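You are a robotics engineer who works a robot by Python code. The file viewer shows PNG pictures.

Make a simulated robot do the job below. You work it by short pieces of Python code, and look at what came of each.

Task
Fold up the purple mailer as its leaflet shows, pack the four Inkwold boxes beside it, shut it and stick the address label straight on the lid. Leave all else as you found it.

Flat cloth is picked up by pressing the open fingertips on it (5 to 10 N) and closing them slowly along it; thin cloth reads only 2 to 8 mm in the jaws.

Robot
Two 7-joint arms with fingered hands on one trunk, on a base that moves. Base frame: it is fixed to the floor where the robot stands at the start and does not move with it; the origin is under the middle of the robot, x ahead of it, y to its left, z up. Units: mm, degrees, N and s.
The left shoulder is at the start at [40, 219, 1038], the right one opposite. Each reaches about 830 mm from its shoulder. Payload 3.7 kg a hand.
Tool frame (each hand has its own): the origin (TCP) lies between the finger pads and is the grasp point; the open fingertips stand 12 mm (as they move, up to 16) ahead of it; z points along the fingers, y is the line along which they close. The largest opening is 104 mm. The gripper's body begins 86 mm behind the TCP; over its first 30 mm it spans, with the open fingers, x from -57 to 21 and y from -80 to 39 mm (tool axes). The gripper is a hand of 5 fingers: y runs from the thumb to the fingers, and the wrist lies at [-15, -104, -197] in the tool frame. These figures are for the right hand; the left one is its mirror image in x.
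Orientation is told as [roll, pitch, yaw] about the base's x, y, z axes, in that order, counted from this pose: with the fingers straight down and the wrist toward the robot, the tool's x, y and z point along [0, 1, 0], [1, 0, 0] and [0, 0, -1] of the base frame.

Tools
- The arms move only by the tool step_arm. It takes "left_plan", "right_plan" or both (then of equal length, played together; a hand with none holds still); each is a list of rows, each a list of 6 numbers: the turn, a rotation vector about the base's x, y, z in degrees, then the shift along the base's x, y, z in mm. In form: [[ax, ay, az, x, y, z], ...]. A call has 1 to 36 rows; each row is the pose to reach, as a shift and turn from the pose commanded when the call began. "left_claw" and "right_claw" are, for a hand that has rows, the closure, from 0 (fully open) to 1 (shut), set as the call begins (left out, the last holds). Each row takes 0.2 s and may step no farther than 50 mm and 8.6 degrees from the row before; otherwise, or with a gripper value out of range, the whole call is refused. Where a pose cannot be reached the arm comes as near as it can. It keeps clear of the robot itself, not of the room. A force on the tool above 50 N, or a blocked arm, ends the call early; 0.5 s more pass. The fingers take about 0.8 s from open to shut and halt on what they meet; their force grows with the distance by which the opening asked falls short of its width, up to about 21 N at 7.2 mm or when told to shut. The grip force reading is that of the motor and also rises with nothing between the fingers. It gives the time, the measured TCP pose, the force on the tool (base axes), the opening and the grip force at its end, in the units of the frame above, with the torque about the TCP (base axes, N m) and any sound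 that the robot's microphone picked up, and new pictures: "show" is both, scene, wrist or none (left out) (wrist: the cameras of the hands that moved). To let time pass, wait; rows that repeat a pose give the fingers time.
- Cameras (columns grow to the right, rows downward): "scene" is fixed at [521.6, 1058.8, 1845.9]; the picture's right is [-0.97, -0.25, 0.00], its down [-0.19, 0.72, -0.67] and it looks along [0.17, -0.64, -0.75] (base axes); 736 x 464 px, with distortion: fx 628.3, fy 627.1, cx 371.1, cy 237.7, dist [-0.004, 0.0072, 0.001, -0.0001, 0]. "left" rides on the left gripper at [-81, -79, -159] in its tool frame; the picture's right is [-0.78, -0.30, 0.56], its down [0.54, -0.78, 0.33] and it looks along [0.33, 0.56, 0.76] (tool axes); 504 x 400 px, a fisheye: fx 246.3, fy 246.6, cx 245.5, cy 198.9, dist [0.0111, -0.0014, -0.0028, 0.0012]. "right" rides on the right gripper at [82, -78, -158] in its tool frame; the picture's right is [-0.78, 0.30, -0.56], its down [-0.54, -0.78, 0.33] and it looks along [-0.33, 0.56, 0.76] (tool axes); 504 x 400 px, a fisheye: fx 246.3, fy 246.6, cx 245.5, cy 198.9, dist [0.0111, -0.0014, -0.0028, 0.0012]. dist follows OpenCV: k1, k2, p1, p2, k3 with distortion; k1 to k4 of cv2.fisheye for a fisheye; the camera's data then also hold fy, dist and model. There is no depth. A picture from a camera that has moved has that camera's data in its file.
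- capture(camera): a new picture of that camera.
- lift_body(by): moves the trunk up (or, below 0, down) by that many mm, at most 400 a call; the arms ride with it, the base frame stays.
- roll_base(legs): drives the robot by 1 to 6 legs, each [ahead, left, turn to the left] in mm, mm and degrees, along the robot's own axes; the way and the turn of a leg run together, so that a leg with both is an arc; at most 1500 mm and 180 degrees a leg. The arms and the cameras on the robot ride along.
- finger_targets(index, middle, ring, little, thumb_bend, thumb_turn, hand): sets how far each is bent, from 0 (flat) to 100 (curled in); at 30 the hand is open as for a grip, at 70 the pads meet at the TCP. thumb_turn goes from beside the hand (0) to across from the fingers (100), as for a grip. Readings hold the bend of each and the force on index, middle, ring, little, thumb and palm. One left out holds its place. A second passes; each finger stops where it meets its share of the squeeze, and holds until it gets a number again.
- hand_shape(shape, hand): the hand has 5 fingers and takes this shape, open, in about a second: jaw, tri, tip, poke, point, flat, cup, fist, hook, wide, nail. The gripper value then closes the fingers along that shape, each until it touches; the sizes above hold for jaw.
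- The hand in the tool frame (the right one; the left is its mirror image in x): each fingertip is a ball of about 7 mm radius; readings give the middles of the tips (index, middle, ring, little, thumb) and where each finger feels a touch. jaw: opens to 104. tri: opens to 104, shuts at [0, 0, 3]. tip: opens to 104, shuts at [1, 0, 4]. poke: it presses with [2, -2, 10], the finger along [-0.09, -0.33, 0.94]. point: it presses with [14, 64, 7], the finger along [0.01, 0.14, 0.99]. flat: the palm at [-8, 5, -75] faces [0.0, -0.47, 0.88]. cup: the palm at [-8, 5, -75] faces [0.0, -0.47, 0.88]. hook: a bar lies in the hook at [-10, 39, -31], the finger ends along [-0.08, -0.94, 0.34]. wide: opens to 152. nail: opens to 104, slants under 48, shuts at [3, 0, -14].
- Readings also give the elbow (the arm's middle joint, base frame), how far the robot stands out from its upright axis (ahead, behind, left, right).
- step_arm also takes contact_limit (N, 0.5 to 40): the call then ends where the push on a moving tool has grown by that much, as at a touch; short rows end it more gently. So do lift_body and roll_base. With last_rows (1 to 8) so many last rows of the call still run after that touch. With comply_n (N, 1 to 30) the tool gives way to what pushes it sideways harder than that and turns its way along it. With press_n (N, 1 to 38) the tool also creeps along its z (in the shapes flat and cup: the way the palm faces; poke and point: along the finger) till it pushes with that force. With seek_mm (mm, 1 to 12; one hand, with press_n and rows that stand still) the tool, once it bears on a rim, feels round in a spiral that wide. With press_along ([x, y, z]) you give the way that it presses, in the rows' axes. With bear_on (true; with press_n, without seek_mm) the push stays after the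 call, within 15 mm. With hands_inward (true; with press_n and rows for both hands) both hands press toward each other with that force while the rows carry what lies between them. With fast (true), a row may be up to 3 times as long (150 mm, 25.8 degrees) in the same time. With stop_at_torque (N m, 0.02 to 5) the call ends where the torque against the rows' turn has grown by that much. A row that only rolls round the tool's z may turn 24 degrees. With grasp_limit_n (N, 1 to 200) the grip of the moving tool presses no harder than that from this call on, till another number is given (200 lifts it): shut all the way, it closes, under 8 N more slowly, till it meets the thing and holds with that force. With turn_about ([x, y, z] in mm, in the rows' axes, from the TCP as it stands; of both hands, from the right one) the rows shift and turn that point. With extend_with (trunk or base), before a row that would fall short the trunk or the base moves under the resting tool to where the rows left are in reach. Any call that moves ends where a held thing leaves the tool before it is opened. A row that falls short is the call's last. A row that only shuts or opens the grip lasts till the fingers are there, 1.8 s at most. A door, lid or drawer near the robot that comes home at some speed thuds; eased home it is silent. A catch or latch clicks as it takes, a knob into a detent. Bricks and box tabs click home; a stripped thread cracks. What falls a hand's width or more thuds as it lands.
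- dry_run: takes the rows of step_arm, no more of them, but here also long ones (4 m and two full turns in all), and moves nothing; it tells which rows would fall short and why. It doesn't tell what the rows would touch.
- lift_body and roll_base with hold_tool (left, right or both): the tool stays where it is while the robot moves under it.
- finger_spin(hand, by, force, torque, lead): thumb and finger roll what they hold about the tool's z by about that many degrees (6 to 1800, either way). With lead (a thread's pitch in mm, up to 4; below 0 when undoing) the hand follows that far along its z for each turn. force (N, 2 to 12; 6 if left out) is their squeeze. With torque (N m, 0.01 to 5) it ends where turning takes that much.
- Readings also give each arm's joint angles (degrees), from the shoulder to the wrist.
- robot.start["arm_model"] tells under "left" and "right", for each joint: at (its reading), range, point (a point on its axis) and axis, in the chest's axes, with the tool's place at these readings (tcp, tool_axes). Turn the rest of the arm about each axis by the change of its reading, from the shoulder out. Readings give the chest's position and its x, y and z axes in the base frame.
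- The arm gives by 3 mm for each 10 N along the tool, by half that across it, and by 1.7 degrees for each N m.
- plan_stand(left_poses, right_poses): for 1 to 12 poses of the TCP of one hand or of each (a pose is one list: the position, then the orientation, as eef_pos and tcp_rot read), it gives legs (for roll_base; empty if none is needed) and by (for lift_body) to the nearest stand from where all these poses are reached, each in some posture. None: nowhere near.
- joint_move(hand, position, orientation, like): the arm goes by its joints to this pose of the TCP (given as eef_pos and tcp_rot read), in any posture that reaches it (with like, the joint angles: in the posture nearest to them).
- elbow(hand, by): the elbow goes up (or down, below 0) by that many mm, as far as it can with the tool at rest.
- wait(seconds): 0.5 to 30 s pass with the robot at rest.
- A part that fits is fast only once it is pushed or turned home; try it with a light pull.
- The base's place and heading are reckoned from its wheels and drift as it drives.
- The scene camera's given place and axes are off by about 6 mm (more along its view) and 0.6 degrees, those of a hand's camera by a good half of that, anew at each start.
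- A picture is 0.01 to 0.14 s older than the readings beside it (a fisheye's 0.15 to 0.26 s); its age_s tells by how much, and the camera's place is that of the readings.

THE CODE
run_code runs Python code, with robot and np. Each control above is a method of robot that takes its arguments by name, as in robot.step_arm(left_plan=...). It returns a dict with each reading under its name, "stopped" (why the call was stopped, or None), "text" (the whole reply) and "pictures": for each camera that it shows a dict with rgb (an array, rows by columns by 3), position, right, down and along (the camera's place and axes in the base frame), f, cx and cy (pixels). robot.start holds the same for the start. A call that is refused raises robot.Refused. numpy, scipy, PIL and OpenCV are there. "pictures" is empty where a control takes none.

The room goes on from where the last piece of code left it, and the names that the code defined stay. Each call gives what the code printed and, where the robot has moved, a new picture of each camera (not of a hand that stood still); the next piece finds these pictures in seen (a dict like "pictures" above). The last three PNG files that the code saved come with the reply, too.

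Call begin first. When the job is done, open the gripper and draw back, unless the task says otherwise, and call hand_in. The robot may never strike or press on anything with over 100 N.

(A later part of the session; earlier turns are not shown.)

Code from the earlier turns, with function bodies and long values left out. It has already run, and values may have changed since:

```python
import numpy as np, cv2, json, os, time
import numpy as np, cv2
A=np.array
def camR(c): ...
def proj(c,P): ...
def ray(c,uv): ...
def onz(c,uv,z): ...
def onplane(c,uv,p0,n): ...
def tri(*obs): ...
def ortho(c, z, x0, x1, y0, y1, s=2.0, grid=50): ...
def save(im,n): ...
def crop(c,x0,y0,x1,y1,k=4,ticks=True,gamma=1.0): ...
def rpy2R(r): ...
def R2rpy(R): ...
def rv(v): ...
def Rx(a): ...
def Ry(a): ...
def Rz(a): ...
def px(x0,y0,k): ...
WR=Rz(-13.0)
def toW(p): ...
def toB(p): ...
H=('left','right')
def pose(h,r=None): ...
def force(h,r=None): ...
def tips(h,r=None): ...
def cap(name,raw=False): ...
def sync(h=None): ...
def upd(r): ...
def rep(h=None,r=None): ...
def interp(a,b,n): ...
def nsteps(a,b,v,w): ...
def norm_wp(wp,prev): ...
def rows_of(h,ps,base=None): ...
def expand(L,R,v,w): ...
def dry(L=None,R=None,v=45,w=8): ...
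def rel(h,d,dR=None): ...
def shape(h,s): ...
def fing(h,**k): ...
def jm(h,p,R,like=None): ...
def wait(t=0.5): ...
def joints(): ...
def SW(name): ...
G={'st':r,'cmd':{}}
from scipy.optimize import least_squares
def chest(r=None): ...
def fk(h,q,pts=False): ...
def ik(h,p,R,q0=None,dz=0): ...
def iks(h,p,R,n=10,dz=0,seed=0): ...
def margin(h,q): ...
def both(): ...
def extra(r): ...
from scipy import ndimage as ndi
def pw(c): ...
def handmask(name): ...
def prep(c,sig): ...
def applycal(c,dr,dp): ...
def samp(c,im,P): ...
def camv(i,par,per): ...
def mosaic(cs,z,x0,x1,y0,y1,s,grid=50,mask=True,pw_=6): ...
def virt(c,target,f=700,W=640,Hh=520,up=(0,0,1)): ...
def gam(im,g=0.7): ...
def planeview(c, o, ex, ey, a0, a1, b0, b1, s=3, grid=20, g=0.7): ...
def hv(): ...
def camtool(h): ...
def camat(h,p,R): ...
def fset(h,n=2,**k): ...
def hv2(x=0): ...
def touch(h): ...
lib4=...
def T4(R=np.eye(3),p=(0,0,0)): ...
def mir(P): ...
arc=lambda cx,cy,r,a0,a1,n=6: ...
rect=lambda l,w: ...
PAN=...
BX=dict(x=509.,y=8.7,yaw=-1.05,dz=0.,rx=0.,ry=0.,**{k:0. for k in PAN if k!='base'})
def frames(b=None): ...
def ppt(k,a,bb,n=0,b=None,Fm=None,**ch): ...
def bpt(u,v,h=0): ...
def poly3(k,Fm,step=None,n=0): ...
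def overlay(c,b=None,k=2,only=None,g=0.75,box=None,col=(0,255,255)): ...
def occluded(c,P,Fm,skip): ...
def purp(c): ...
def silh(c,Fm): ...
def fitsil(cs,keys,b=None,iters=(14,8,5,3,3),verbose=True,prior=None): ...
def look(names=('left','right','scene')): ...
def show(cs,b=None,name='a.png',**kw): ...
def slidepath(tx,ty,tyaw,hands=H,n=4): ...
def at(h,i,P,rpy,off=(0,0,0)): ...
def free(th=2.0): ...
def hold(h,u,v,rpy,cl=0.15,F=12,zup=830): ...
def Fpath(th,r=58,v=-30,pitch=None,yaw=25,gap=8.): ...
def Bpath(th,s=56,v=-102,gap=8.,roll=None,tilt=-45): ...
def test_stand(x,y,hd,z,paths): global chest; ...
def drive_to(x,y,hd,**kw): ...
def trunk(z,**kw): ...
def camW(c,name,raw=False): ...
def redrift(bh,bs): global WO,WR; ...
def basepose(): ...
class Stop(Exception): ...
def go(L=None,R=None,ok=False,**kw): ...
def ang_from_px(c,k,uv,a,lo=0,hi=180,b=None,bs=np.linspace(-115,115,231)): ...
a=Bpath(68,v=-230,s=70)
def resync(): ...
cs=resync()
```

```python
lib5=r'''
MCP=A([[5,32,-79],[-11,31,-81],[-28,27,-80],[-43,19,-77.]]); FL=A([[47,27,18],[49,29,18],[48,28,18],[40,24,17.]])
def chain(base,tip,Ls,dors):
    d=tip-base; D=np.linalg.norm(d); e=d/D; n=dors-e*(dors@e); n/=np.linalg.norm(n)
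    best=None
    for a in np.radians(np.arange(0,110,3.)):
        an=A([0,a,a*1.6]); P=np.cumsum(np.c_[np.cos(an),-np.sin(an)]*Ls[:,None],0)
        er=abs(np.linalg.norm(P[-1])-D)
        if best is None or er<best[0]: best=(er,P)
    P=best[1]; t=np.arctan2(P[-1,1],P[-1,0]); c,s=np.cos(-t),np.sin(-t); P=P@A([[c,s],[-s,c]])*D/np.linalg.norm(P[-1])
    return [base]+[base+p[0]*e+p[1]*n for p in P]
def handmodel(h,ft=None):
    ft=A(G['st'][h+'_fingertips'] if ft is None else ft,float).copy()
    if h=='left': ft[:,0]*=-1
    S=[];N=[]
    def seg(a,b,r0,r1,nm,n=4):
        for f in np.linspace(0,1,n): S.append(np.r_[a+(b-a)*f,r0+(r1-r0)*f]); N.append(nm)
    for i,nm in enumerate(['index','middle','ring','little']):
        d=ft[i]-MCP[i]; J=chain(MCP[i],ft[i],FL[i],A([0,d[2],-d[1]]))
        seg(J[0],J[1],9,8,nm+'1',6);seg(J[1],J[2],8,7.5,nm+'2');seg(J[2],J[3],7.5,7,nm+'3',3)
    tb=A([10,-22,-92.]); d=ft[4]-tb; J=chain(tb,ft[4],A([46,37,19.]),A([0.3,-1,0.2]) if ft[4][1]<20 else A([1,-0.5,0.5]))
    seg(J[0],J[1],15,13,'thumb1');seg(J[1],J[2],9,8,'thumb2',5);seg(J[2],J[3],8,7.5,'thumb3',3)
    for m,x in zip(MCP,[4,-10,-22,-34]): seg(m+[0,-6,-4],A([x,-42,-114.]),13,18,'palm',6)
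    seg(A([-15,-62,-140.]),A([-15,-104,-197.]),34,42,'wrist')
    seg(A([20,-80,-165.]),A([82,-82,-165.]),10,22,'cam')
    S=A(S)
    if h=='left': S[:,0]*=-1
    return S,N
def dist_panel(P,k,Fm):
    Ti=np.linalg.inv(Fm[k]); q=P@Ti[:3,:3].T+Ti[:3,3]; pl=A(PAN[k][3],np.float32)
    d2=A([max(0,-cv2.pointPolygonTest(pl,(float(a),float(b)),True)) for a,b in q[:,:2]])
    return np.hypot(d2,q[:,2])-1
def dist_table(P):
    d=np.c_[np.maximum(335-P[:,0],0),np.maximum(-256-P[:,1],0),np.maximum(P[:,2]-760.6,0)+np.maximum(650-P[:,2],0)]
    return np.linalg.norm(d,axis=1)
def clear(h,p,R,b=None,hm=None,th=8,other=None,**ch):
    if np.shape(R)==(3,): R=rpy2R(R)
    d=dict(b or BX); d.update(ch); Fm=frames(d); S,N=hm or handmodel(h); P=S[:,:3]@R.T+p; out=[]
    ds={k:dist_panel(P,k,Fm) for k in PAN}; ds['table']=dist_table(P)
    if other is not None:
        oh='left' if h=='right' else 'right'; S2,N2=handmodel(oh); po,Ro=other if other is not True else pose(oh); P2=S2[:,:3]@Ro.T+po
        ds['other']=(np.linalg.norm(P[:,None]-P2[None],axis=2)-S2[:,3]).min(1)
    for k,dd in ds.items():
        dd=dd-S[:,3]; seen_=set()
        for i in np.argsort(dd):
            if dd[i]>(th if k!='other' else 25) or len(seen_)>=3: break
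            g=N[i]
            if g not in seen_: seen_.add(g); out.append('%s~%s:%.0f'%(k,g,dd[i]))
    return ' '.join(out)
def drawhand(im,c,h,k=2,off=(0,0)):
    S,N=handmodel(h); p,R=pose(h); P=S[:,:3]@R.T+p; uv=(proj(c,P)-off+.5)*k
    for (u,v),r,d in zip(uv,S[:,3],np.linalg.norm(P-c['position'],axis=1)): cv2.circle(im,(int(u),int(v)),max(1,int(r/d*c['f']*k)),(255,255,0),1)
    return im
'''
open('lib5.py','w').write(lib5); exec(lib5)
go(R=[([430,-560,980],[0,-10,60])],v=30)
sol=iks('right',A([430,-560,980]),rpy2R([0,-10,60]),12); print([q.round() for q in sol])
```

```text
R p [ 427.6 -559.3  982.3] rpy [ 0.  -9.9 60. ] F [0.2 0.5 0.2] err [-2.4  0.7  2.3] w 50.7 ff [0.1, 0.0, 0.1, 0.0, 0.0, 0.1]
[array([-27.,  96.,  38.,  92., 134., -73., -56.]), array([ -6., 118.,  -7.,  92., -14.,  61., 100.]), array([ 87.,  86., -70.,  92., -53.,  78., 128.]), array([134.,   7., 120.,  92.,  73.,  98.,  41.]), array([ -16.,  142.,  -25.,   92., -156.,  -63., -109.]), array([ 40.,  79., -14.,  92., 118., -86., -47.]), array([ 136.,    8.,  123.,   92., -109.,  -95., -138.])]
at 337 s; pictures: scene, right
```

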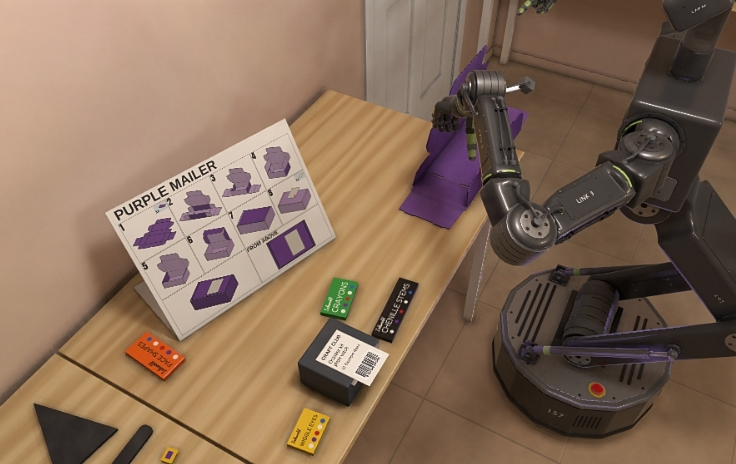

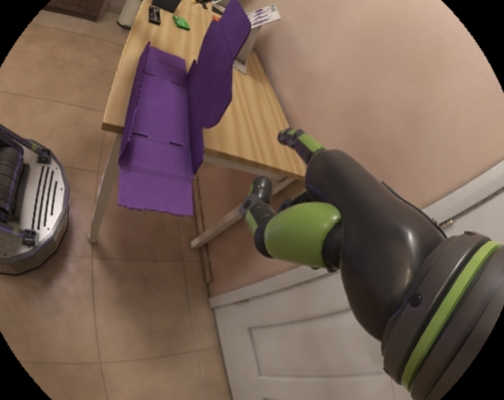

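```python
jm('right',[400,-480,930],[0,-10,50],like=[70,65,-55,110,100,-75,-20]); joints()
shape('left','jaw')
p=bpt(-15,50); hl=([p[0],p[1],775],rpy2R([0,0,-70]))
print('hold',clear('left',*hl))
def Bback(th,s=62,v=-60,yaw=28,gap=8.):
    P=ppt('B',s,v,gap,B=th)
    return at('right',0,P,[0,np.interp(th,[40,100],[5,-8]),yaw])
for t in (105,99,80,60,48):
    print(t,clear('right',*Bback(t),B=min(t,99.5),other=(A(hl[0]),hl[1])))
a=Bback(99,gap=20); pre=[(a[0]+[-40,-60,130],a[1]),(a[0]+[0,0,60],a[1]),a]
for w_ in pre: print(clear('right',*w_,other=(A(hl[0]),hl[1])))
dry(R=pre+[Bback(t) for t in (99,80,60,48)])
```

```text
R p [ 399.1 -479.6  930.8] rpy [ -0.1 -10.   50.2] F [-0.4 -0.3 -0.2] err [-0.9  0.4  0.8] w 50.7 ff [0.1, 0.0, 0.0, 0.0, 0.0, 0.0]
left [91.1, 66.5, -65.9, 121.1, 96.5, -74.8, 12.0] elbow [ 191.9  344.6 1068.3]
right [48.9, 95.7, -41.5, 117.9, 120.0, -53.3, -32.7] elbow [  47.8 -694.9 1080.2]
chest [  10.8 -160.8 1058.1]
hold base~middle3:2 base~index3:3 base~thumb3:4 lid~little2:8 lid~little1:8 table~middle3:4 table~index3:5 table~thumb3:6
105 F~thumb1:-1 F~thumb2:3 B~index3:6 FR~thumb1:6 lid~index3:7 lid~index2:8
99 F~thumb1:5 B~index3:0 B~index2:4 lid~index3:1 lid~index2:2
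80 B~index3:0 B~index2:7 lid~index3:3 lid~index2:6
60 B~index3:0 lid~index3:5
48 B~index3:-0 lid~index3:5

lid~index3:1 lid~index2:3
F~thumb1:-7 F~thumb2:-3 FR~thumb1:4
every row is in reach
right fingertips at the last pose, as now bent (base frame): [[689.0, -345.0, 812.0], [597.0, -391.0, 851.0], [599.0, -405.0, 857.0], [602.0, -417.0, 861.0], [624.0, -354.0, 819.0]]
at 342 s; pictures: scene, right, left
```

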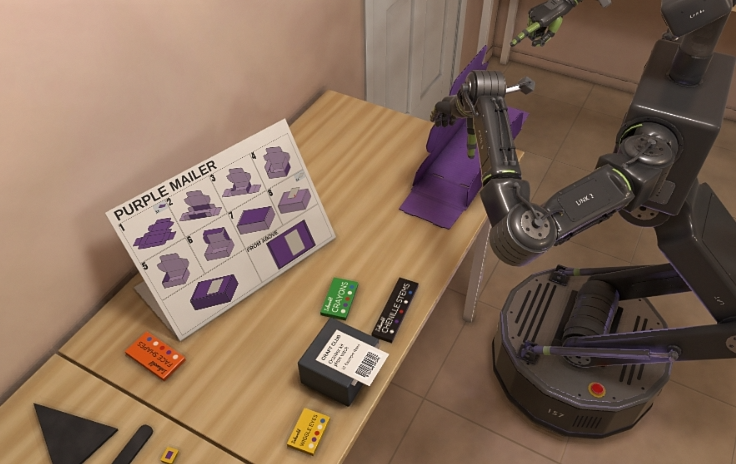

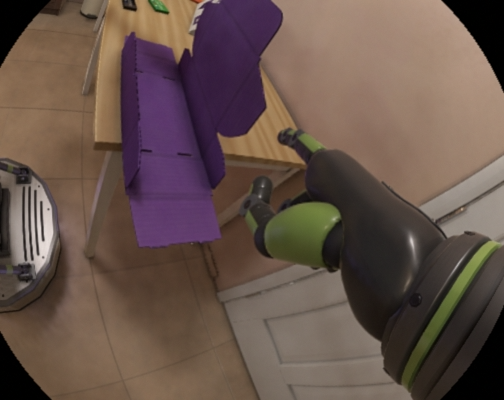

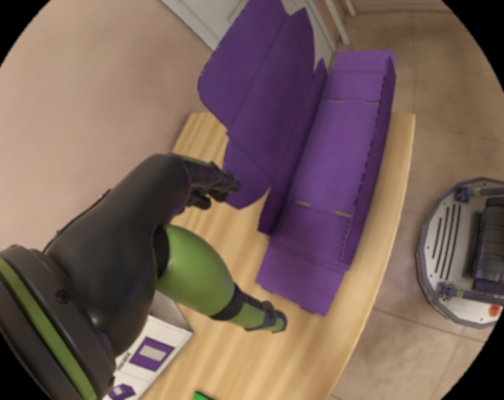

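```python
def chk(h,ws,th=6,**kw):
    ps=expand(ws if h=='left' else None,ws if h=='right' else None,20,7)[h]; hm=handmodel(h); worst={}
    for p,R in ps:
        for t in clear(h,p,R,hm=hm,th=th,**kw).split():
            k,v=t.split(':'); worst[k]=min(worst.get(k,99),float(v))
    print(h,'clear:',{k:v for k,v in sorted(worst.items(),key=lambda x:x[1])[:8]})
def P3(u,v,z): p=bpt(u,v); return A([p[0],p[1],z])
def press(h,F=15,n=7):
    go(**{h[0].upper():[rel(h,[0,0,0])]},hold=n,press_n=F,press_along=[0,0,-1],bear_on=True); touch(h)
ws=[(P3(-20,230,900),[0,0,-72]),(P3(-20,210,800),None),(P3(-18,45,795),None),(P3(-18,45,779),None)]
chk('left',ws)
go(L=ws,v=25,lc=0.15); press('left',20)
def Bback(th,s=100,v=-55,yaw=28,gap=8.):
    P=ppt('B',s,v,gap,B=th)
    return at('right',0,P,[0,np.interp(th,[40,100],[5,-10]),yaw])
a=Bback(99,gap=20); pre=[(a[0]+[-60,-120,40],a[1]),(a[0]+[-20,-20,5],a[1]),a]
chk('right',pre,other=True)
go(R=pre,v=25)
for t in (90,78,65):
    go(R=[Bback(t)],v=6,hold=1); touch('right')
cs=look(); BX.update(B=66); BX.update(fitsil(cs,['x','y','yaw','B','lid'],iters=(20,14,8,5,3)))
go(R=[Bback(80),Bback(95),Bback(103,gap=12)],v=6,hold=3); touch('right')
cs=look(); BX.update(B=95); BX.update(fitsil(cs,['x','y','yaw','B','lid'],iters=(20,14,8,5,3)))
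```

```text
left clear: {'base~middle3': 6.0}
L p [ 437.2 -117.2  777.9] rpy [ -0.2   0.1 -72. ] F [-0.1 -0.9 -0.4] err [-0.1 -0.4 -1.1] w 87.6 ff [0.1, 0.1, 0.1, 0.0, 0.1, 0.0]
L p [ 438.8 -116.7  773.6] rpy [  0.4  -1.1 -72.2] F [-3.1  3.  20. ] err [0. 0. 0.] w 86.2 ff [0.0, 13.9, 0.0, 0.0, 6.6, 0.0]
  left middle tool [8.2, 51.9, 12.1] W [ 462.7 -163.8  762.6]
  left thumb tool [-3.2, -59.4, 8.8] W [417.7 -61.3 763.6]
right clear: {}
  >> right hand out of reach, approached as far as the arm can: row 5 (row 5: joint 4 at its end (1 is at the shoulder); short by 17.0 mm and 3.0 degrees)
R p [ 362.9 -404.9  867.8] rpy [ 0.2 -9.7 30.8] F [ 0.1 -0.2 -0.3] err [ -52.4 -134.    50.4] w 50.7 ff [0.0, 0.0, 0.0, 0.0, 0.0, 0.0]
R p [ 388.3 -404.7  874.1] rpy [ 0.3 -7.8 30.8] F [ 0.2  0.1 -0.3] err [ -53.  -131.8   48.8] w 50.7 ff [0.0, 0.1, 0.0, 0.0, 0.0, 0.0]
right no touch
R p [ 408.1 -408.2  878.3] rpy [ 0.6 -4.7 30.7] F [0.3 0.3 0. ] err [ -52.7 -133.6   48.6] w 50.7 ff [0.0, 0.0, 0.0, 0.0, 0.1, 0.0]
right no touch
R p [ 429.1 -408.4  878.6] rpy [ 1.  -1.3 30.7] F [-0.1  0.8 -0.5] err [ -52.2 -132.    49.1] w 50.7 ff [0.1, 0.0, 0.0, 0.0, 0.0, 0.0]
right no touch
fit x=453.6(0.1) y=-162.8(0.2) yaw=-2.6(0.1) B=100.1(0.4) lid=358.8(0.6) med 0.54 n 768
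R p [ 363.6 -404.3  865.9] rpy [  0.1 -10.   30.7] F [-0.6  0.2 -0.5] err [ -53.5 -133.2   49.8] w 50.7 ff [0.0, 0.0, 0.0, 0.0, 0.0, 0.1]
right no touch
fit x=452.7(0.1) y=-161.2(0.3) yaw=-2.6(0.0) B=100.4(0.4) lid=358.3(0.5) med 0.49 n 753
at 359 s; pictures: scene, right, left
```

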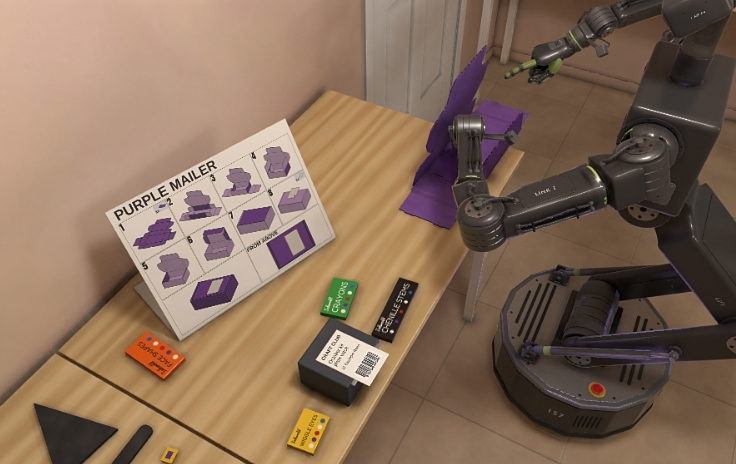

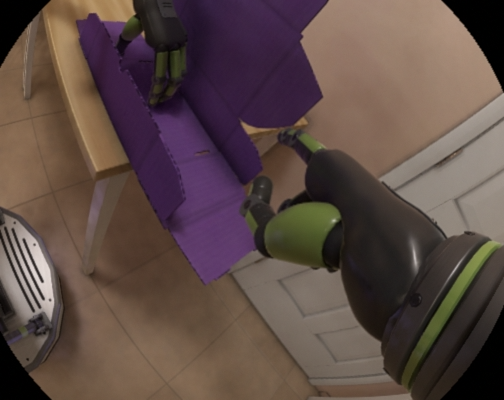

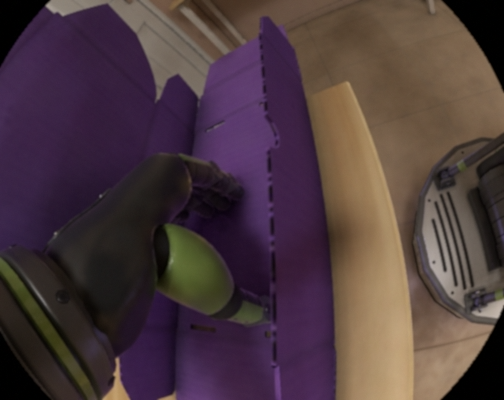

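```python
def go(L=None,R=None,v=30,w=7,quiet=False,hold=0,lc=None,rc=None,ok=False,**kw):
    out=expand(L,R,v,w)
    for k in out: out[k]+= [out[k][-1]]*hold
    n=len(next(iter(out.values())))
    if 'press_along' in kw: kw['press_along']=[float(x) for x in WR@A(kw['press_along'],float)]
    nch=int(np.ceil(n/36)); per=int(np.ceil(n/nch)); bad=None
    for i in range(0,n,per):
        a={k+'_plan':rows_of(k,out[k][i:i+per]) for k in out}
        if lc is not None: a['left_claw']=lc
        if rc is not None: a['right_claw']=rc
        r=upd(robot.step_arm(**a,**kw)); extra(r)
        for k in out: G['cmd'][k]=out[k][i:i+per][-1]
        far=any(np.linalg.norm(pose(k)[0]-G['cmd'][k][0])>16 for k in out) and not('press_n' in kw or 'comply_n' in kw)
        short='out of reach' in r['text']
        if r['stopped'] or short or far or 'press_n' in kw or 'comply_n' in kw:
            for k in out: sync(k)
        if r['stopped'] or short or far:
            s=r['stopped'] or ('short' if short else 'far')
            if not ('contact_limit' in kw and 'force on the tool changed' in s): bad=s
            break
    if not quiet or bad:
        for k in out: rep(k)
    if bad and not ok and 'held thing left' not in bad: raise Stop(bad)
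    return r
def wdist(h,p,R):
    c,C=chest(); sh=c+C@A([38.7,218.5 if h=='left' else -219.5,0]); w=p+R@A([15 if h=='left' else -15,-104.5,-197]); return np.linalg.norm(w-sh)
_chk=chk
def chk(h,ws,**kw):
    _chk(h,ws,**kw); d=[wdist(h,p,R) for p,R in expand(ws if h=='left' else None,ws if h=='right' else None,20,7)[h]]
    print('   wrist dist',round(min(d)),round(max(d)),'!!!!' if min(d)<225 or max(d)>590 else '')
BX['lid']=-1; sync('right'); print(wdist('right',*pose('right')),G['st']['right_joint angles'])
def Bback(th,s=100,v=-55,yaw=40,gap=8.):
    P=ppt('B',s,v,gap,B=th)
    return at('right',0,P,[0,np.interp(th,[40,100],[0,-15]),yaw])
a=Bback(100,gap=18); pre=[(a[0]+[-25,-90,10],a[1]),a]
chk('right',pre,other=True)
for t in (100,80,60,45): print(t,clear('right',*Bback(t),B=t,other=True),round(wdist('right',*Bback(t))))
```

```text
231.4081210371031 [37.9, 95.8, -43.5, 143.4, 66.7, -39.9, 30.4]
right clear: {}
   wrist dist 241 287 
100 lid~index3:0 lid~index2:3 296
80 lid~index3:0 lid~index2:8 333
60 lid~index3:0 374
45 lid~index3:0 404
at 359 s; pictures: none, as the robot has not moved
```

```python
go(R=[rel('right',[25,0,-5])]+pre,v=20)
for t in (90,78,65):
    go(R=[Bback(t)],v=6,hold=1); touch('right')
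cs=look(); BX.update(B=66,lid=0); BX.update(fitsil(cs,['x','y','yaw','B','lid'],iters=(20,14,8,5,3)))
go(R=[Bback(80),Bback(95),Bback(103,gap=12)],v=6,hold=3); touch('right')
cs=look(); BX.update(B=95,lid=0); BX.update(fitsil(cs,['x','y','yaw','B','lid'],iters=(20,14,8,5,3)))
```

```text
R p [ 431.2 -281.3  809.8] rpy [  0.2 -15.3  40.1] F [ 0.1 -0.2  0.7] err [0.7 0.1 0.8] w 50.7 ff [0.0, 0.0, 0.1, 0.0, 0.0, 0.0]
R p [ 455.1 -282.7  816.3] rpy [  0.1 -12.8  40.3] F [-1.  -0.5  0.1] err [-1.   1.2 -1.2] w 50.5 ff [0.4, 0.1, 0.1, 0.0, 0.1, 0.0]
right no touch
R p [ 475.5 -286.2  821.2] rpy [-0.1 -9.5 40.3] F [-0.8  0.3 -0.6] err [-0.3  1.1 -0.8] w 50.4 ff [0.4, 0.0, 0.1, 0.1, 0.0, 0.0]
  right index tool [8.0, 103.9, -22.8] W [ 545.5 -216.2  860.8]
R p [ 498.2 -287.9  820.4] rpy [ 0.1 -6.3 40.3] F [-0.9  0.3  0.2] err [ 1.6  0.5 -0.9] w 51.2 ff [0.4, 0.0, 0.0, 0.1, 0.0, 0.0]
  right index tool [7.0, 104.3, -23.7] W [ 570.7 -217.2  855.4]
fit x=453.3(0.1) y=-160.4(0.3) yaw=-2.7(0.0) B=63.8(0.6) lid=-0.5(0.9) med 0.58 n 769
R p [ 432.7 -279.9  807.3] rpy [ -0.1 -15.2  40.2] F [ 1.  -0.3 -0.3] err [0.5 0.6 0.1] w 54.0 ff [0.0, 0.0, 0.0, 0.0, 0.0, 0.1]
right no touch
fit x=453.4(0.1) y=-160.8(0.3) yaw=-2.6(0.1) B=78.2(0.6) lid=-0.9(0.9) med 0.62 n 720
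at 370 s; pictures: scene, right
```

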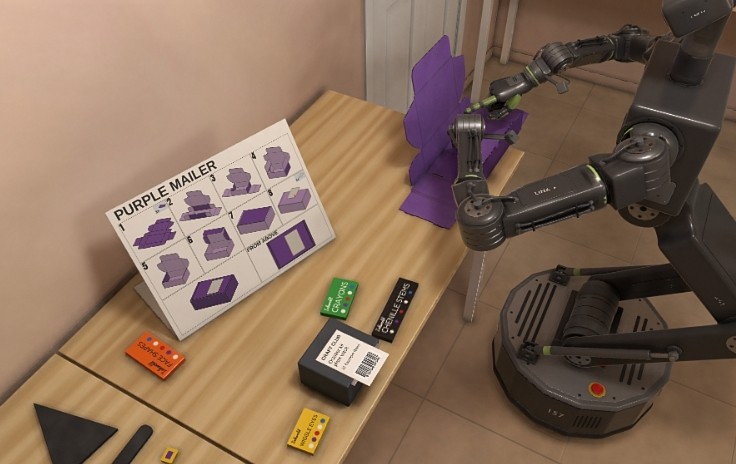

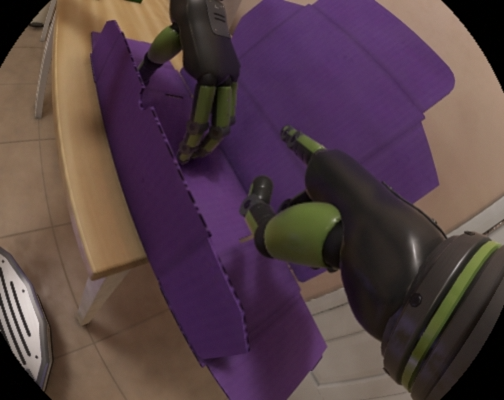

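```python
def Epath(h,k,th,t=54,s=44,gap=8.,yaw=None,pitch=-5,**ch):
    sg={'BR':1,'FL':1,'BL':-1,'FR':-1}[k]
    ch=dict({'B':90,'F':92},**ch); ch[k]=th
    P=ppt(k,t,sg*s,-gap,**ch)
    if yaw is None:
        yaw=np.interp(th,[0,45,90,135],[98,88,70,58]) if k[0]=='B' else np.interp(th,[0,45,90,135],[60,65,80,92])
    return at(h,0,P,[0,pitch,BX['yaw']+(yaw if h=='right' else -yaw)])
for k in ('BR','FR'):
    for th in (0,20,45,70,90,110,135):
        w_=Epath('right',k,th); print(k,th,clear('right',*w_,other=True,**{k:th,'B':90,'F':92}),round(wdist('right',*w_)))
```

```text
BR 0 BR~index3:0 BR~index2:2 561
BR 20 BR~index3:0 BR~index2:3 529
BR 45 BR~index3:0 BR~index2:5 487
BR 70 BR~index3:0 BR~index2:6 431
BR 90 BR~index3:0 BR~index2:6 392
BR 110 BR~index3:0 BR~index2:6 368
BR 135 BR~index3:0 BR~index2:6 350
FR 0 FR~index3:0 FR~index2:2 282
FR 20 FR~index3:-0 FR~index2:4 305
FR 45 FR~index3:0 FR~index2:6 330
FR 70 FR~index3:0 FR~index2:6 368
FR 90 FR~index3:-0 FR~index2:6 392
FR 110 FR~index3:-0 FR~index2:6 406
FR 135 FR~index3:-0 FR~index2:5 417
at 370 s; pictures: none, as the robot has not moved
```

```python
st_=Epath('right','BR',0,gap=30); 
ws=[at('right',0,bpt(0,-215,110),[0,-10,65]),at('right',0,bpt(105,-215,60),st_[1]),st_]
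chk('right',ws,other=True)
go(R=ws,v=25)
go(R=[Epath('right','BR',t) for t in (0,15,30)],v=6,hold=1); touch('right')
cs=look(); BX.update(B=88,BR=25); BX.update(fitsil(cs,['x','y','yaw','B','lid','BR']))
for t in (60,90):
    go(R=[Epath('right','BR',t-15),Epath('right','BR',t)],v=6,hold=1); touch('right')
cs=look(); BX.update(B=91,BR=88); BX.update(fitsil(cs,['x','y','yaw','B','lid'])); show(cs[:2])
```

```text
right clear: {}
   wrist dist 294 594 !!!!
R p [ 572.3 -427.5  766.3] rpy [-0.1 -5.1 95.5] F [-0.3  0.3  0.4] err [ 0.6 -1.3 -2.7] w 54.0 ff [0.1, 0.0, 0.0, 0.0, 0.0, 0.0]
R p [ 510.2 -422.8  768.6] rpy [ 0.3 -5.1 88.5] F [0.8 0.3 1.4] err [-0.5 -0.3 -0.4] w 51.6 ff [1.0, 0.0, 0.0, 0.0, 0.0, 0.0]
  right index tool [18.3, 105.3, -24.9] W [ 494.6 -319.7  802.9]
fit x=453.7(0.1) y=-165.9(0.3) yaw=-2.6(0.1) B=102.6(0.4) lid=-1.4(0.5) BR=20.0(1.0) med 0.53 n 555
R p [ 477.1 -409.2  771.5] rpy [ 0.1 -5.1 78.9] F [ 3.9 -2.5  0.4] err [ 2.  -1.2  0.4] w 49.0 ff [4.6, 0.1, 0.1, 0.0, 0.1, 0.0]
  right index tool [18.2, 102.2, -20.1] W [ 478.4 -307.6  800.6]
R p [ 448.  -377.   774.9] rpy [ 0.  -5.2 67.7] F [-0.2 -0.8 -1.6] err [ 1.2 -0.3 -0.5] w 56.5 ff [0.9, 0.1, 0.0, 0.1, 0.0, 0.0]
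  right index tool [9.7, 109.1, -31.4] W [ 479.2 -275.4  816.1]
fit x=453.7(0.1) y=-161.7(0.3) yaw=-2.7(0.1) B=84.7(0.5) lid=-2.9(0.7) med 0.76 n 680
at 384 s; pictures: scene, right, a.png, b.png
```

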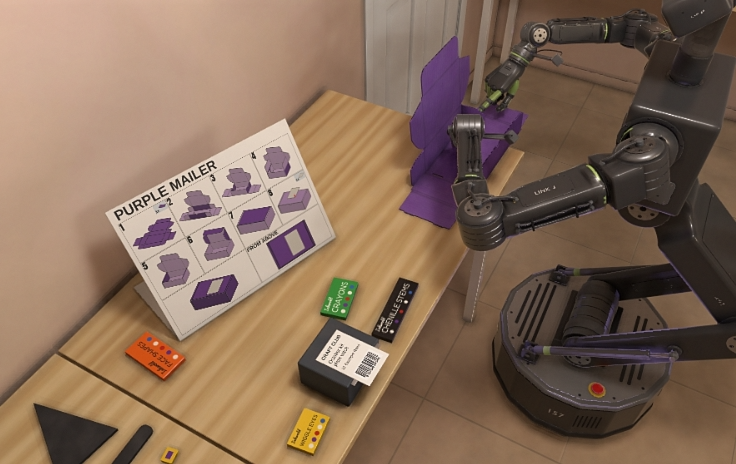

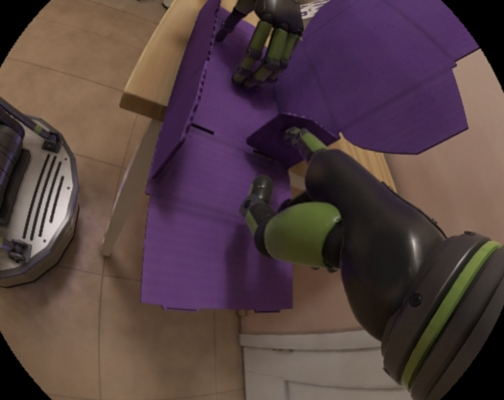

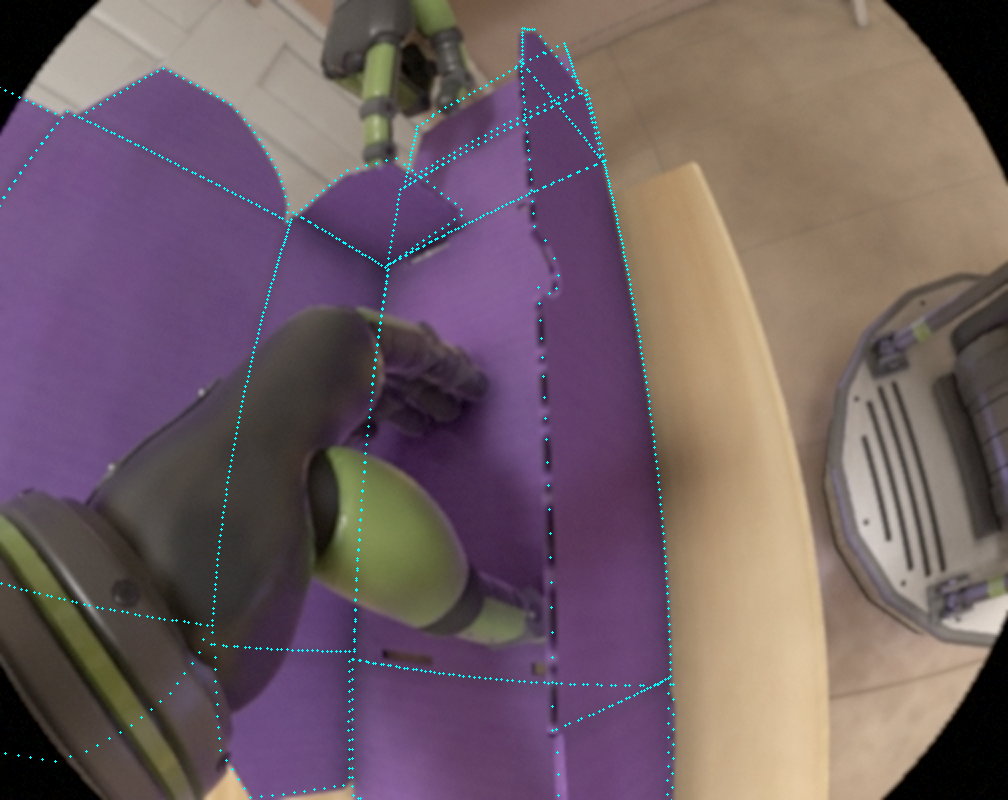

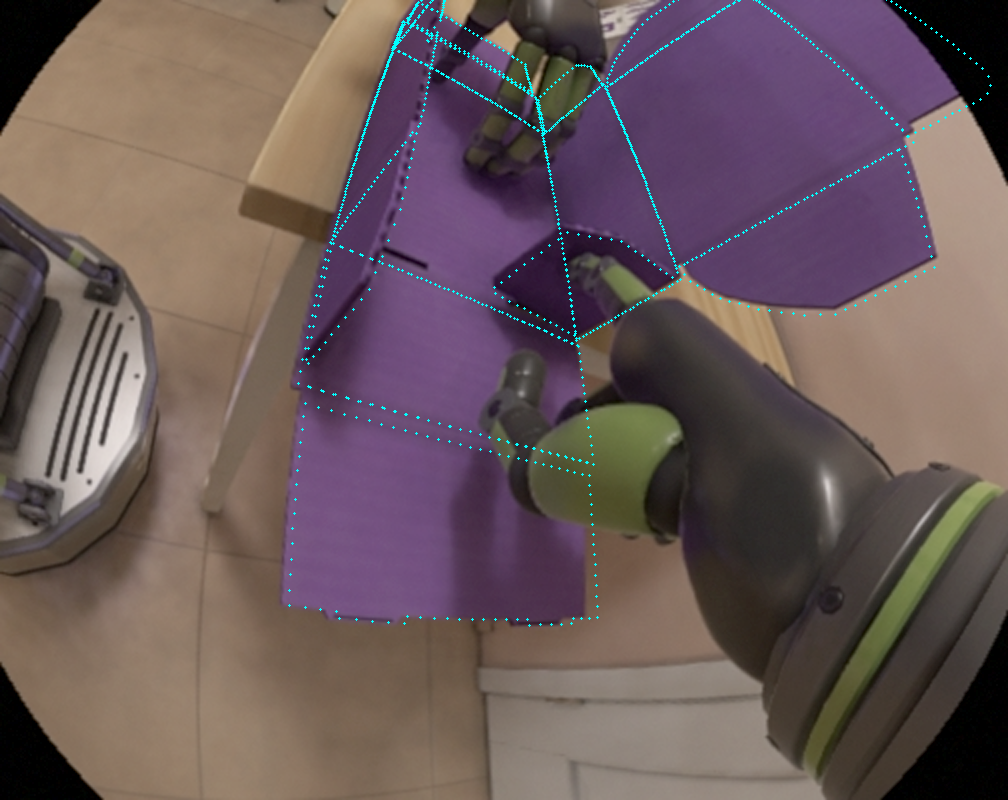

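```python
BX.update(lid=-1)
go(R=[Epath('right','BR',90,s=32,B=86)],v=5,quiet=True)
for t in (110,130):
    go(R=[Epath('right','BR',t-10,s=32,B=86),Epath('right','BR',t,s=32,B=86)],v=5,hold=1); touch('right')
cs1=look(); BX.update(BR=128); BX.update(fitsil(cs1,['x','y','yaw','B','lid','R'])); save(overlay(cs1[0],k=3,box=(100,20,400,260)),'a.png')
go(R=[Epath('right','BR',t,s=32,B=86) for t in (115,100,85,70,62)],v=6,hold=2); touch('right')
cs=look(); BX.update(BR=90); BX.update(fitsil(cs,['x','y','yaw','B','lid','R'])); save(overlay(cs[0],k=3,box=(100,20,400,260)),'b.png'); save(overlay(cs[1],k=3,box=(120,20,420,260)),'c.png')
```

```text
R p [ 443.2 -351.2  765.4] rpy [ 0.1 -5.3 62.2] F [ 0.5 -1.6 -0.4] err [1.7 1.3 0.3] w 54.9 ff [1.0, 0.1, 0.0, 0.0, 0.0, 0.0]
  right index tool [5.9, 107.8, -29.0] W [ 486.8 -255.8  804.2]
R p [ 434.6 -330.1  758.5] rpy [ 0.1 -4.9 56.9] F [-1.3 -0.8 -0.9] err [ 0.4  1.2 -1. ] w 51.7 ff [1.1, 0.1, 0.1, 0.0, 0.0, 0.0]
  right index tool [8.6, 104.4, -26.3] W [ 483.  -240.2  793.6]
fit x=452.8(0.1) y=-160.8(0.3) yaw=-2.6(0.1) B=81.0(0.6) lid=-5.8(0.9) R=-2.4(0.2) med 0.46 n 659
R p [ 473.2 -401.2  762.5] rpy [-0.  -5.2 78.8] F [ 0.9 -0.2  1. ] err [ 0.7  0.9 -0.2] w 50.5 ff [0.0, 0.1, 0.0, 0.1, 0.1, 0.0]
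right no touch
fit x=452.4(0.1) y=-160.6(0.2) yaw=-2.5(0.0) B=82.1(0.4) lid=-5.0(0.7) R=-2.7(0.2) med 0.73 n 809
at 395 s; pictures: scene, right, a.png, b.png, c.png
```

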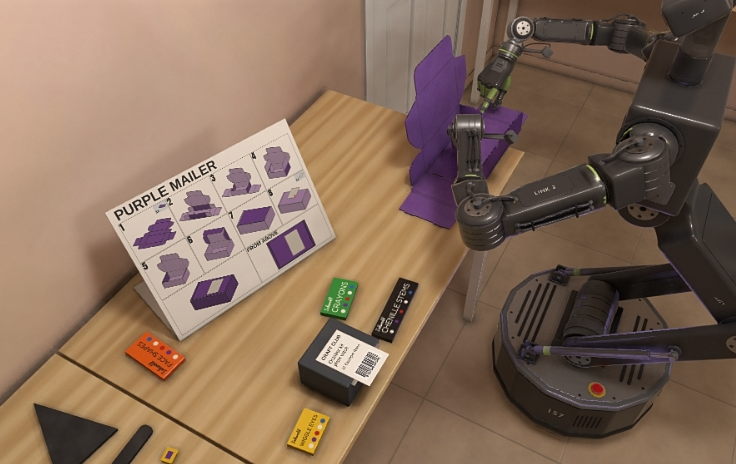

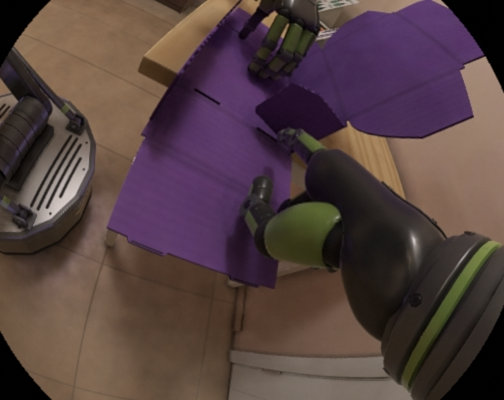

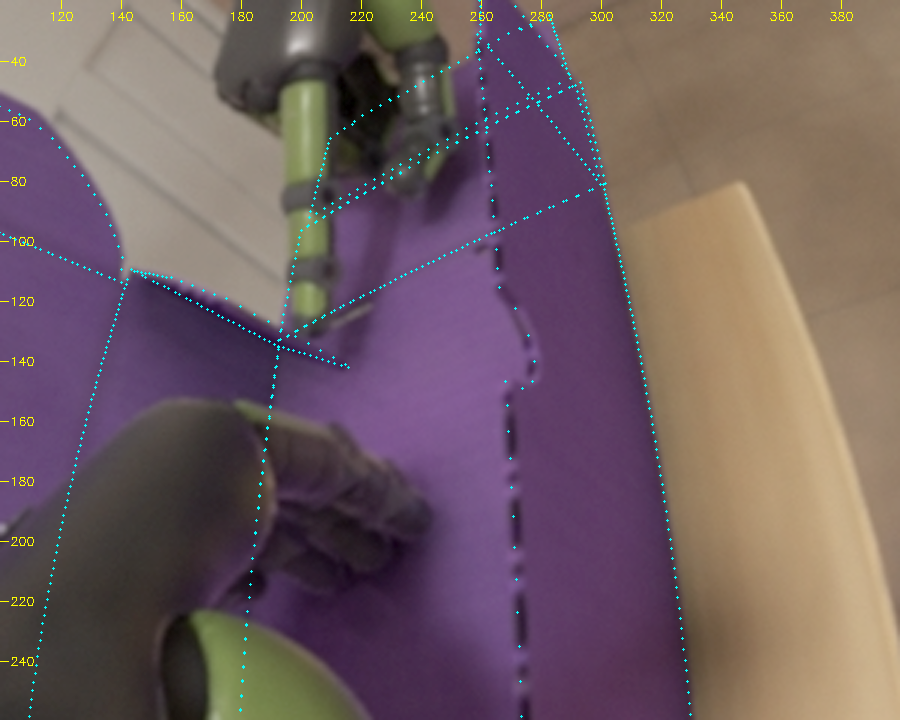

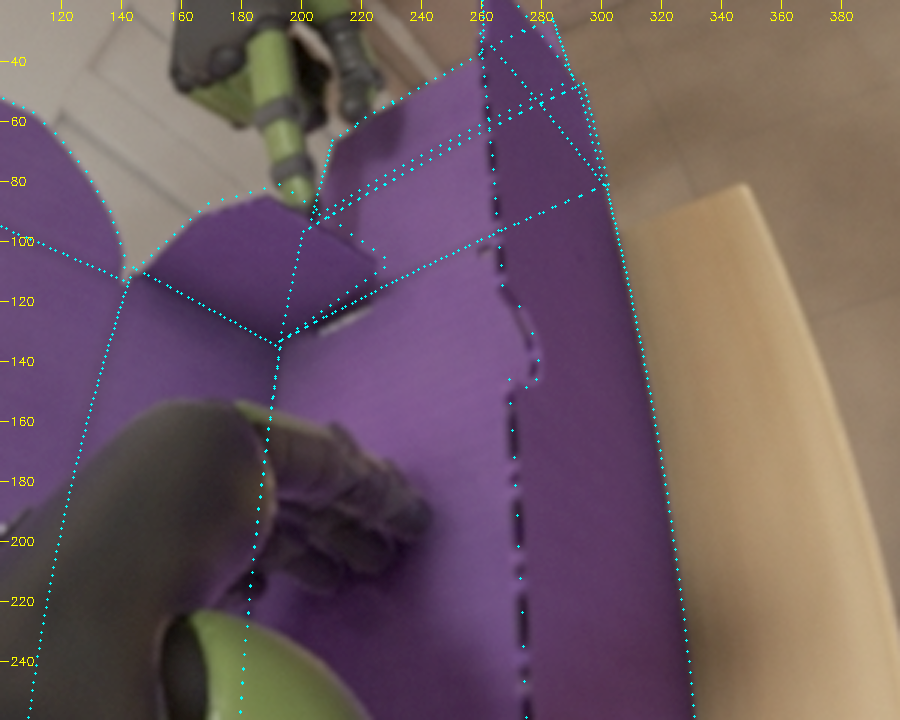

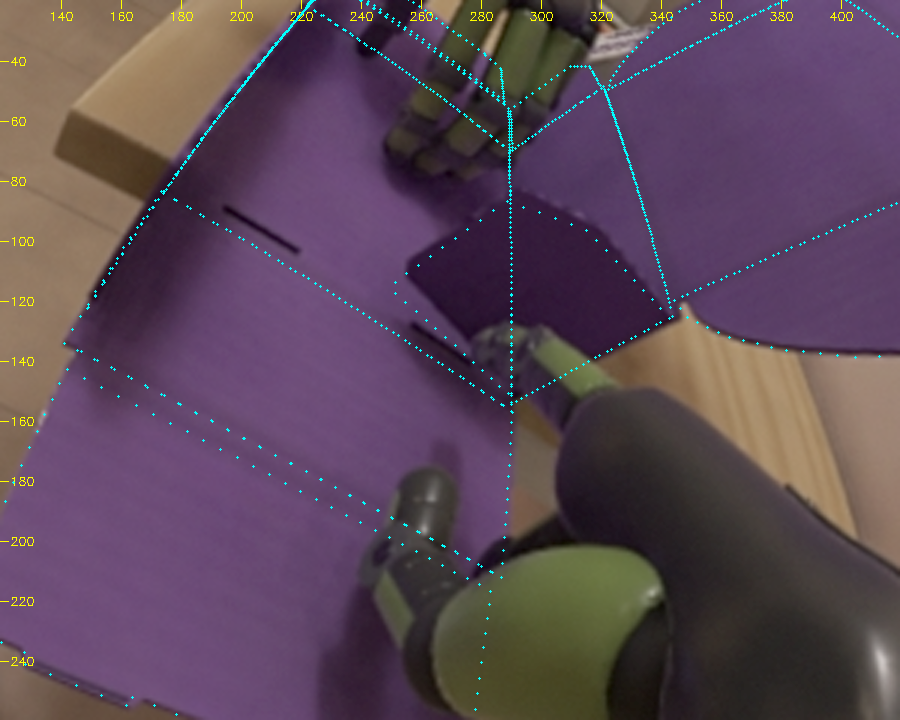

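```python
lib6=r'''
_cap0=lambda name: camW(robot.capture(camera=name)['pictures'][name],name)
def cap(name,raw=False):
    c=_cap0(name); S=[]
    for h in H:
        s,N=handmodel(h); p,R=pose(h); s=s.copy(); s[:,:3]=s[:,:3]@R.T+p
        if h==name: s=s[[n!='cam' for n in N]]
        S.append(s)
        _,_,J=fk(h,G['st'][h+'_joint angles'],True)
        for a,b in((J[5],J[3]),(J[3],J[1])): S.append(A([np.r_[a+(b-a)*f,52] for f in np.linspace(0,1,9)]))
    c['spheres']=np.vstack(S); return c
def handocc(c,P,pad=3):
    if 'spheres' not in c: return np.zeros(len(P),bool)
    S=c['spheres']; o=c['position']; d=P-o; L=np.linalg.norm(d,axis=1); d=d/L[:,None]; q=S[:,:3]-o
    t=d@q.T; r2=(q*q).sum(1)[None]-t*t
    return ((r2<(S[:,3]+pad)**2)&(t>0)&(t<L[:,None]+10)).any(1)
def fitedge(cs,keys,b=None,iters=(8,5,3,2),verbose=True,panels=None):
    b=dict(b or BX); b0=dict(b); pre=[]
    for c in cs:
        im=np.log(ndi.gaussian_filter(c['rgb'].astype(float),(0.7,0.7,0))+12); pre.append(im)
    for rad0 in iters:
        Fm=frames(b); obs=[]
        for c,im in zip(cs,pre):
            Hh,W=im.shape[:2]; rad=rad0 if c['name']!='scene' else max(1.5,rad0*0.5)
            for k in (panels or PAN):
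                if k in('Lb','Rb'): continue
                P2=A(PAN[k][3],float); Q=[];Tn=[]
                for a,e in zip(P2,np.roll(P2,-1,0)):
                    ln=np.linalg.norm(e-a)
                    if ln<4: continue
                    if k!='base' and a[0]==0 and e[0]==0: continue
                    n=max(1,int(ln/6))
                    for i in range(n): Q.append(a+(e-a)*(i+.5)/n); Tn.append((e-a)/ln)
                Q=np.c_[A(Q),np.zeros(len(Q)),np.ones(len(Q))]; Tn=np.c_[A(Tn),np.zeros((len(Tn),2))]
                P=Q@Fm[k].T[:,:3]; uv=proj(c,P); t=proj(c,(Q+Tn)@Fm[k].T[:,:3])-uv; t/=np.linalg.norm(t,axis=1)[:,None]+1e-9
                nn=np.c_[-t[:,1],t[:,0]]
                ins=(uv[:,0]>rad+3)&(uv[:,0]<W-rad-4)&(uv[:,1]>rad+3)&(uv[:,1]<Hh-rad-4)&(((P-c['position'])@c['along'])>20)
                if c['model']=='fisheye': ins&=np.hypot(uv[:,0]-c['cx'],uv[:,1]-c['cy'])<255
                ins&=~handocc(c,P); ins&=~occluded(c,P,Fm,[k])
                idx=np.where(ins)[0]
                if not len(idx): continue
                ds=np.arange(-rad-.5,rad+.51,.5); pr=0
                for s_ in(-1.5,0,1.5):
                    pts=uv[idx,None]+ds[None,:,None]*nn[idx,None]+s_*t[idx,None]
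                    pr=pr+np.stack([ndi.map_coordinates(im[...,j],[pts[...,1],pts[...,0]],order=1) for j in range(3)],-1)/3
                g=np.linalg.norm(pr[:,2:]-pr[:,:-2],axis=-1); dd=ds[1:-1]
                sc=g*np.exp(-(dd/rad)**2*0.7); j=sc.argmax(1); gm=g[np.arange(len(idx)),j]
                ok=(gm>0.035)&(j>0)&(j<len(dd)-1)
                if ok.any(): obs.append((c,k,Q[idx[ok]],uv[idx[ok]]+dd[j[ok],None]*nn[idx[ok]],nn[idx[ok]],np.clip(gm[ok]/0.1,0.3,1)))
        def f(x):
            d=dict(b); d.update(zip(keys,x)); Fm=frames(d)
            return np.concatenate([((proj(c,Q@Fm[k].T[:,:3])-tg)*N).sum(1)*w for c,k,Q,tg,N,w in obs]+[0.05*(x-A([b0[k] for k in keys]))])
        s=least_squares(lambda d:f(d+A([b[k] for k in keys])),np.zeros(len(keys)),loss='cauchy',f_scale=max(0.8,rad0/3),diff_step=None)
        b.update(zip(keys,map(float,s.x+A([b[k] for k in keys]))))
    if verbose:
        try: sd=np.sqrt(np.diag(np.linalg.inv(s.jac.T@s.jac)))
        except: sd=np.zeros(len(keys))
        print('efit',' '.join('%s=%.1f(%.1f)'%(k,b[k],e) for k,e in zip(keys,sd)),'med',round(float(np.median(np.abs(s.fun))),2),'n',len(s.fun))
    return b
def overlay(c,b=None,k=2,only=None,g=0.7,box=None,col=(0,255,255),hid=False):
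    Fm=frames(b); Hh,W=c['rgb'].shape[:2]; x0,y0,x1,y1=box or (0,0,W,Hh)
    im=crop(c,x0,y0,x1,y1,k,ticks=box is not None,gamma=g)
    for n in PAN:
        if only is None or n in only:
            P=poly3(n,Fm,step=6); ok=((P-c['position'])@c['along'])>5
            if not hid: ok&=~occluded(c,P,Fm,[n])&~handocc(c,P,0)
            for p in ((proj(c,P)-[x0,y0]+.5)*k)[ok]:
                if np.abs(p).max()<5000: cv2.circle(im,(int(p[0]),int(p[1])),1,col,-1)
    return im
'''
open('lib6.py','w').write(lib6); exec(lib6)
cs=look(); t0=time.time(); BX.update(BR=95,B=80,lid=-1); BX.update(fitedge(cs,['x','y','yaw','B','lid','R','BR','F','FR','T','DR'])); print(time.time()-t0); show(cs[:2])
```

```text
Traceback (most recent call last):
  File "code59", line 73, in <module>
    cs=look(); t0=time.time(); BX.update(BR=95,B=80,lid=-1); BX.update(fitedge(cs,['x','y','yaw','B','lid','R','BR','F','FR','T','DR'])); print(time.time()-t0); show(cs[:2])
                                                                       ~~~~~~~^^^^^^^^^^^^^^^^^^^^^^^^^^^^^^^^^^^^^^^^^^^^^^^^^^^^^^^^^
ModuleNotFoundError: No module named 'matplotlib'
at 395 s; pictures: none, as the robot has not moved
```

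```python
src=lib4[lib4.index('def occluded'):lib4.index('def purp')].replace("    from matplotlib.path import Path\n",""); exec(src)
t0=time.time(); BX.update(BR=95,B=80,lid=-1); BX.update(fitedge(cs,['x','y','yaw','B','lid','R','BR','F','FR','T','DR'])); print(time.time()-t0); show(cs[:2])
```

```text
efit x=452.1(0.1) y=-159.4(0.2) yaw=-2.3(0.0) B=79.6(0.3) lid=-0.7(0.5) R=-2.8(0.1) BR=94.9(0.5) F=94.7(0.1) FR=-1.5(0.2) T=-4.1(0.9) DR=-0.1(0.5) med 0.43 n 1182
4.627169609069824
at 395 s; pictures: a.png, b.png
```

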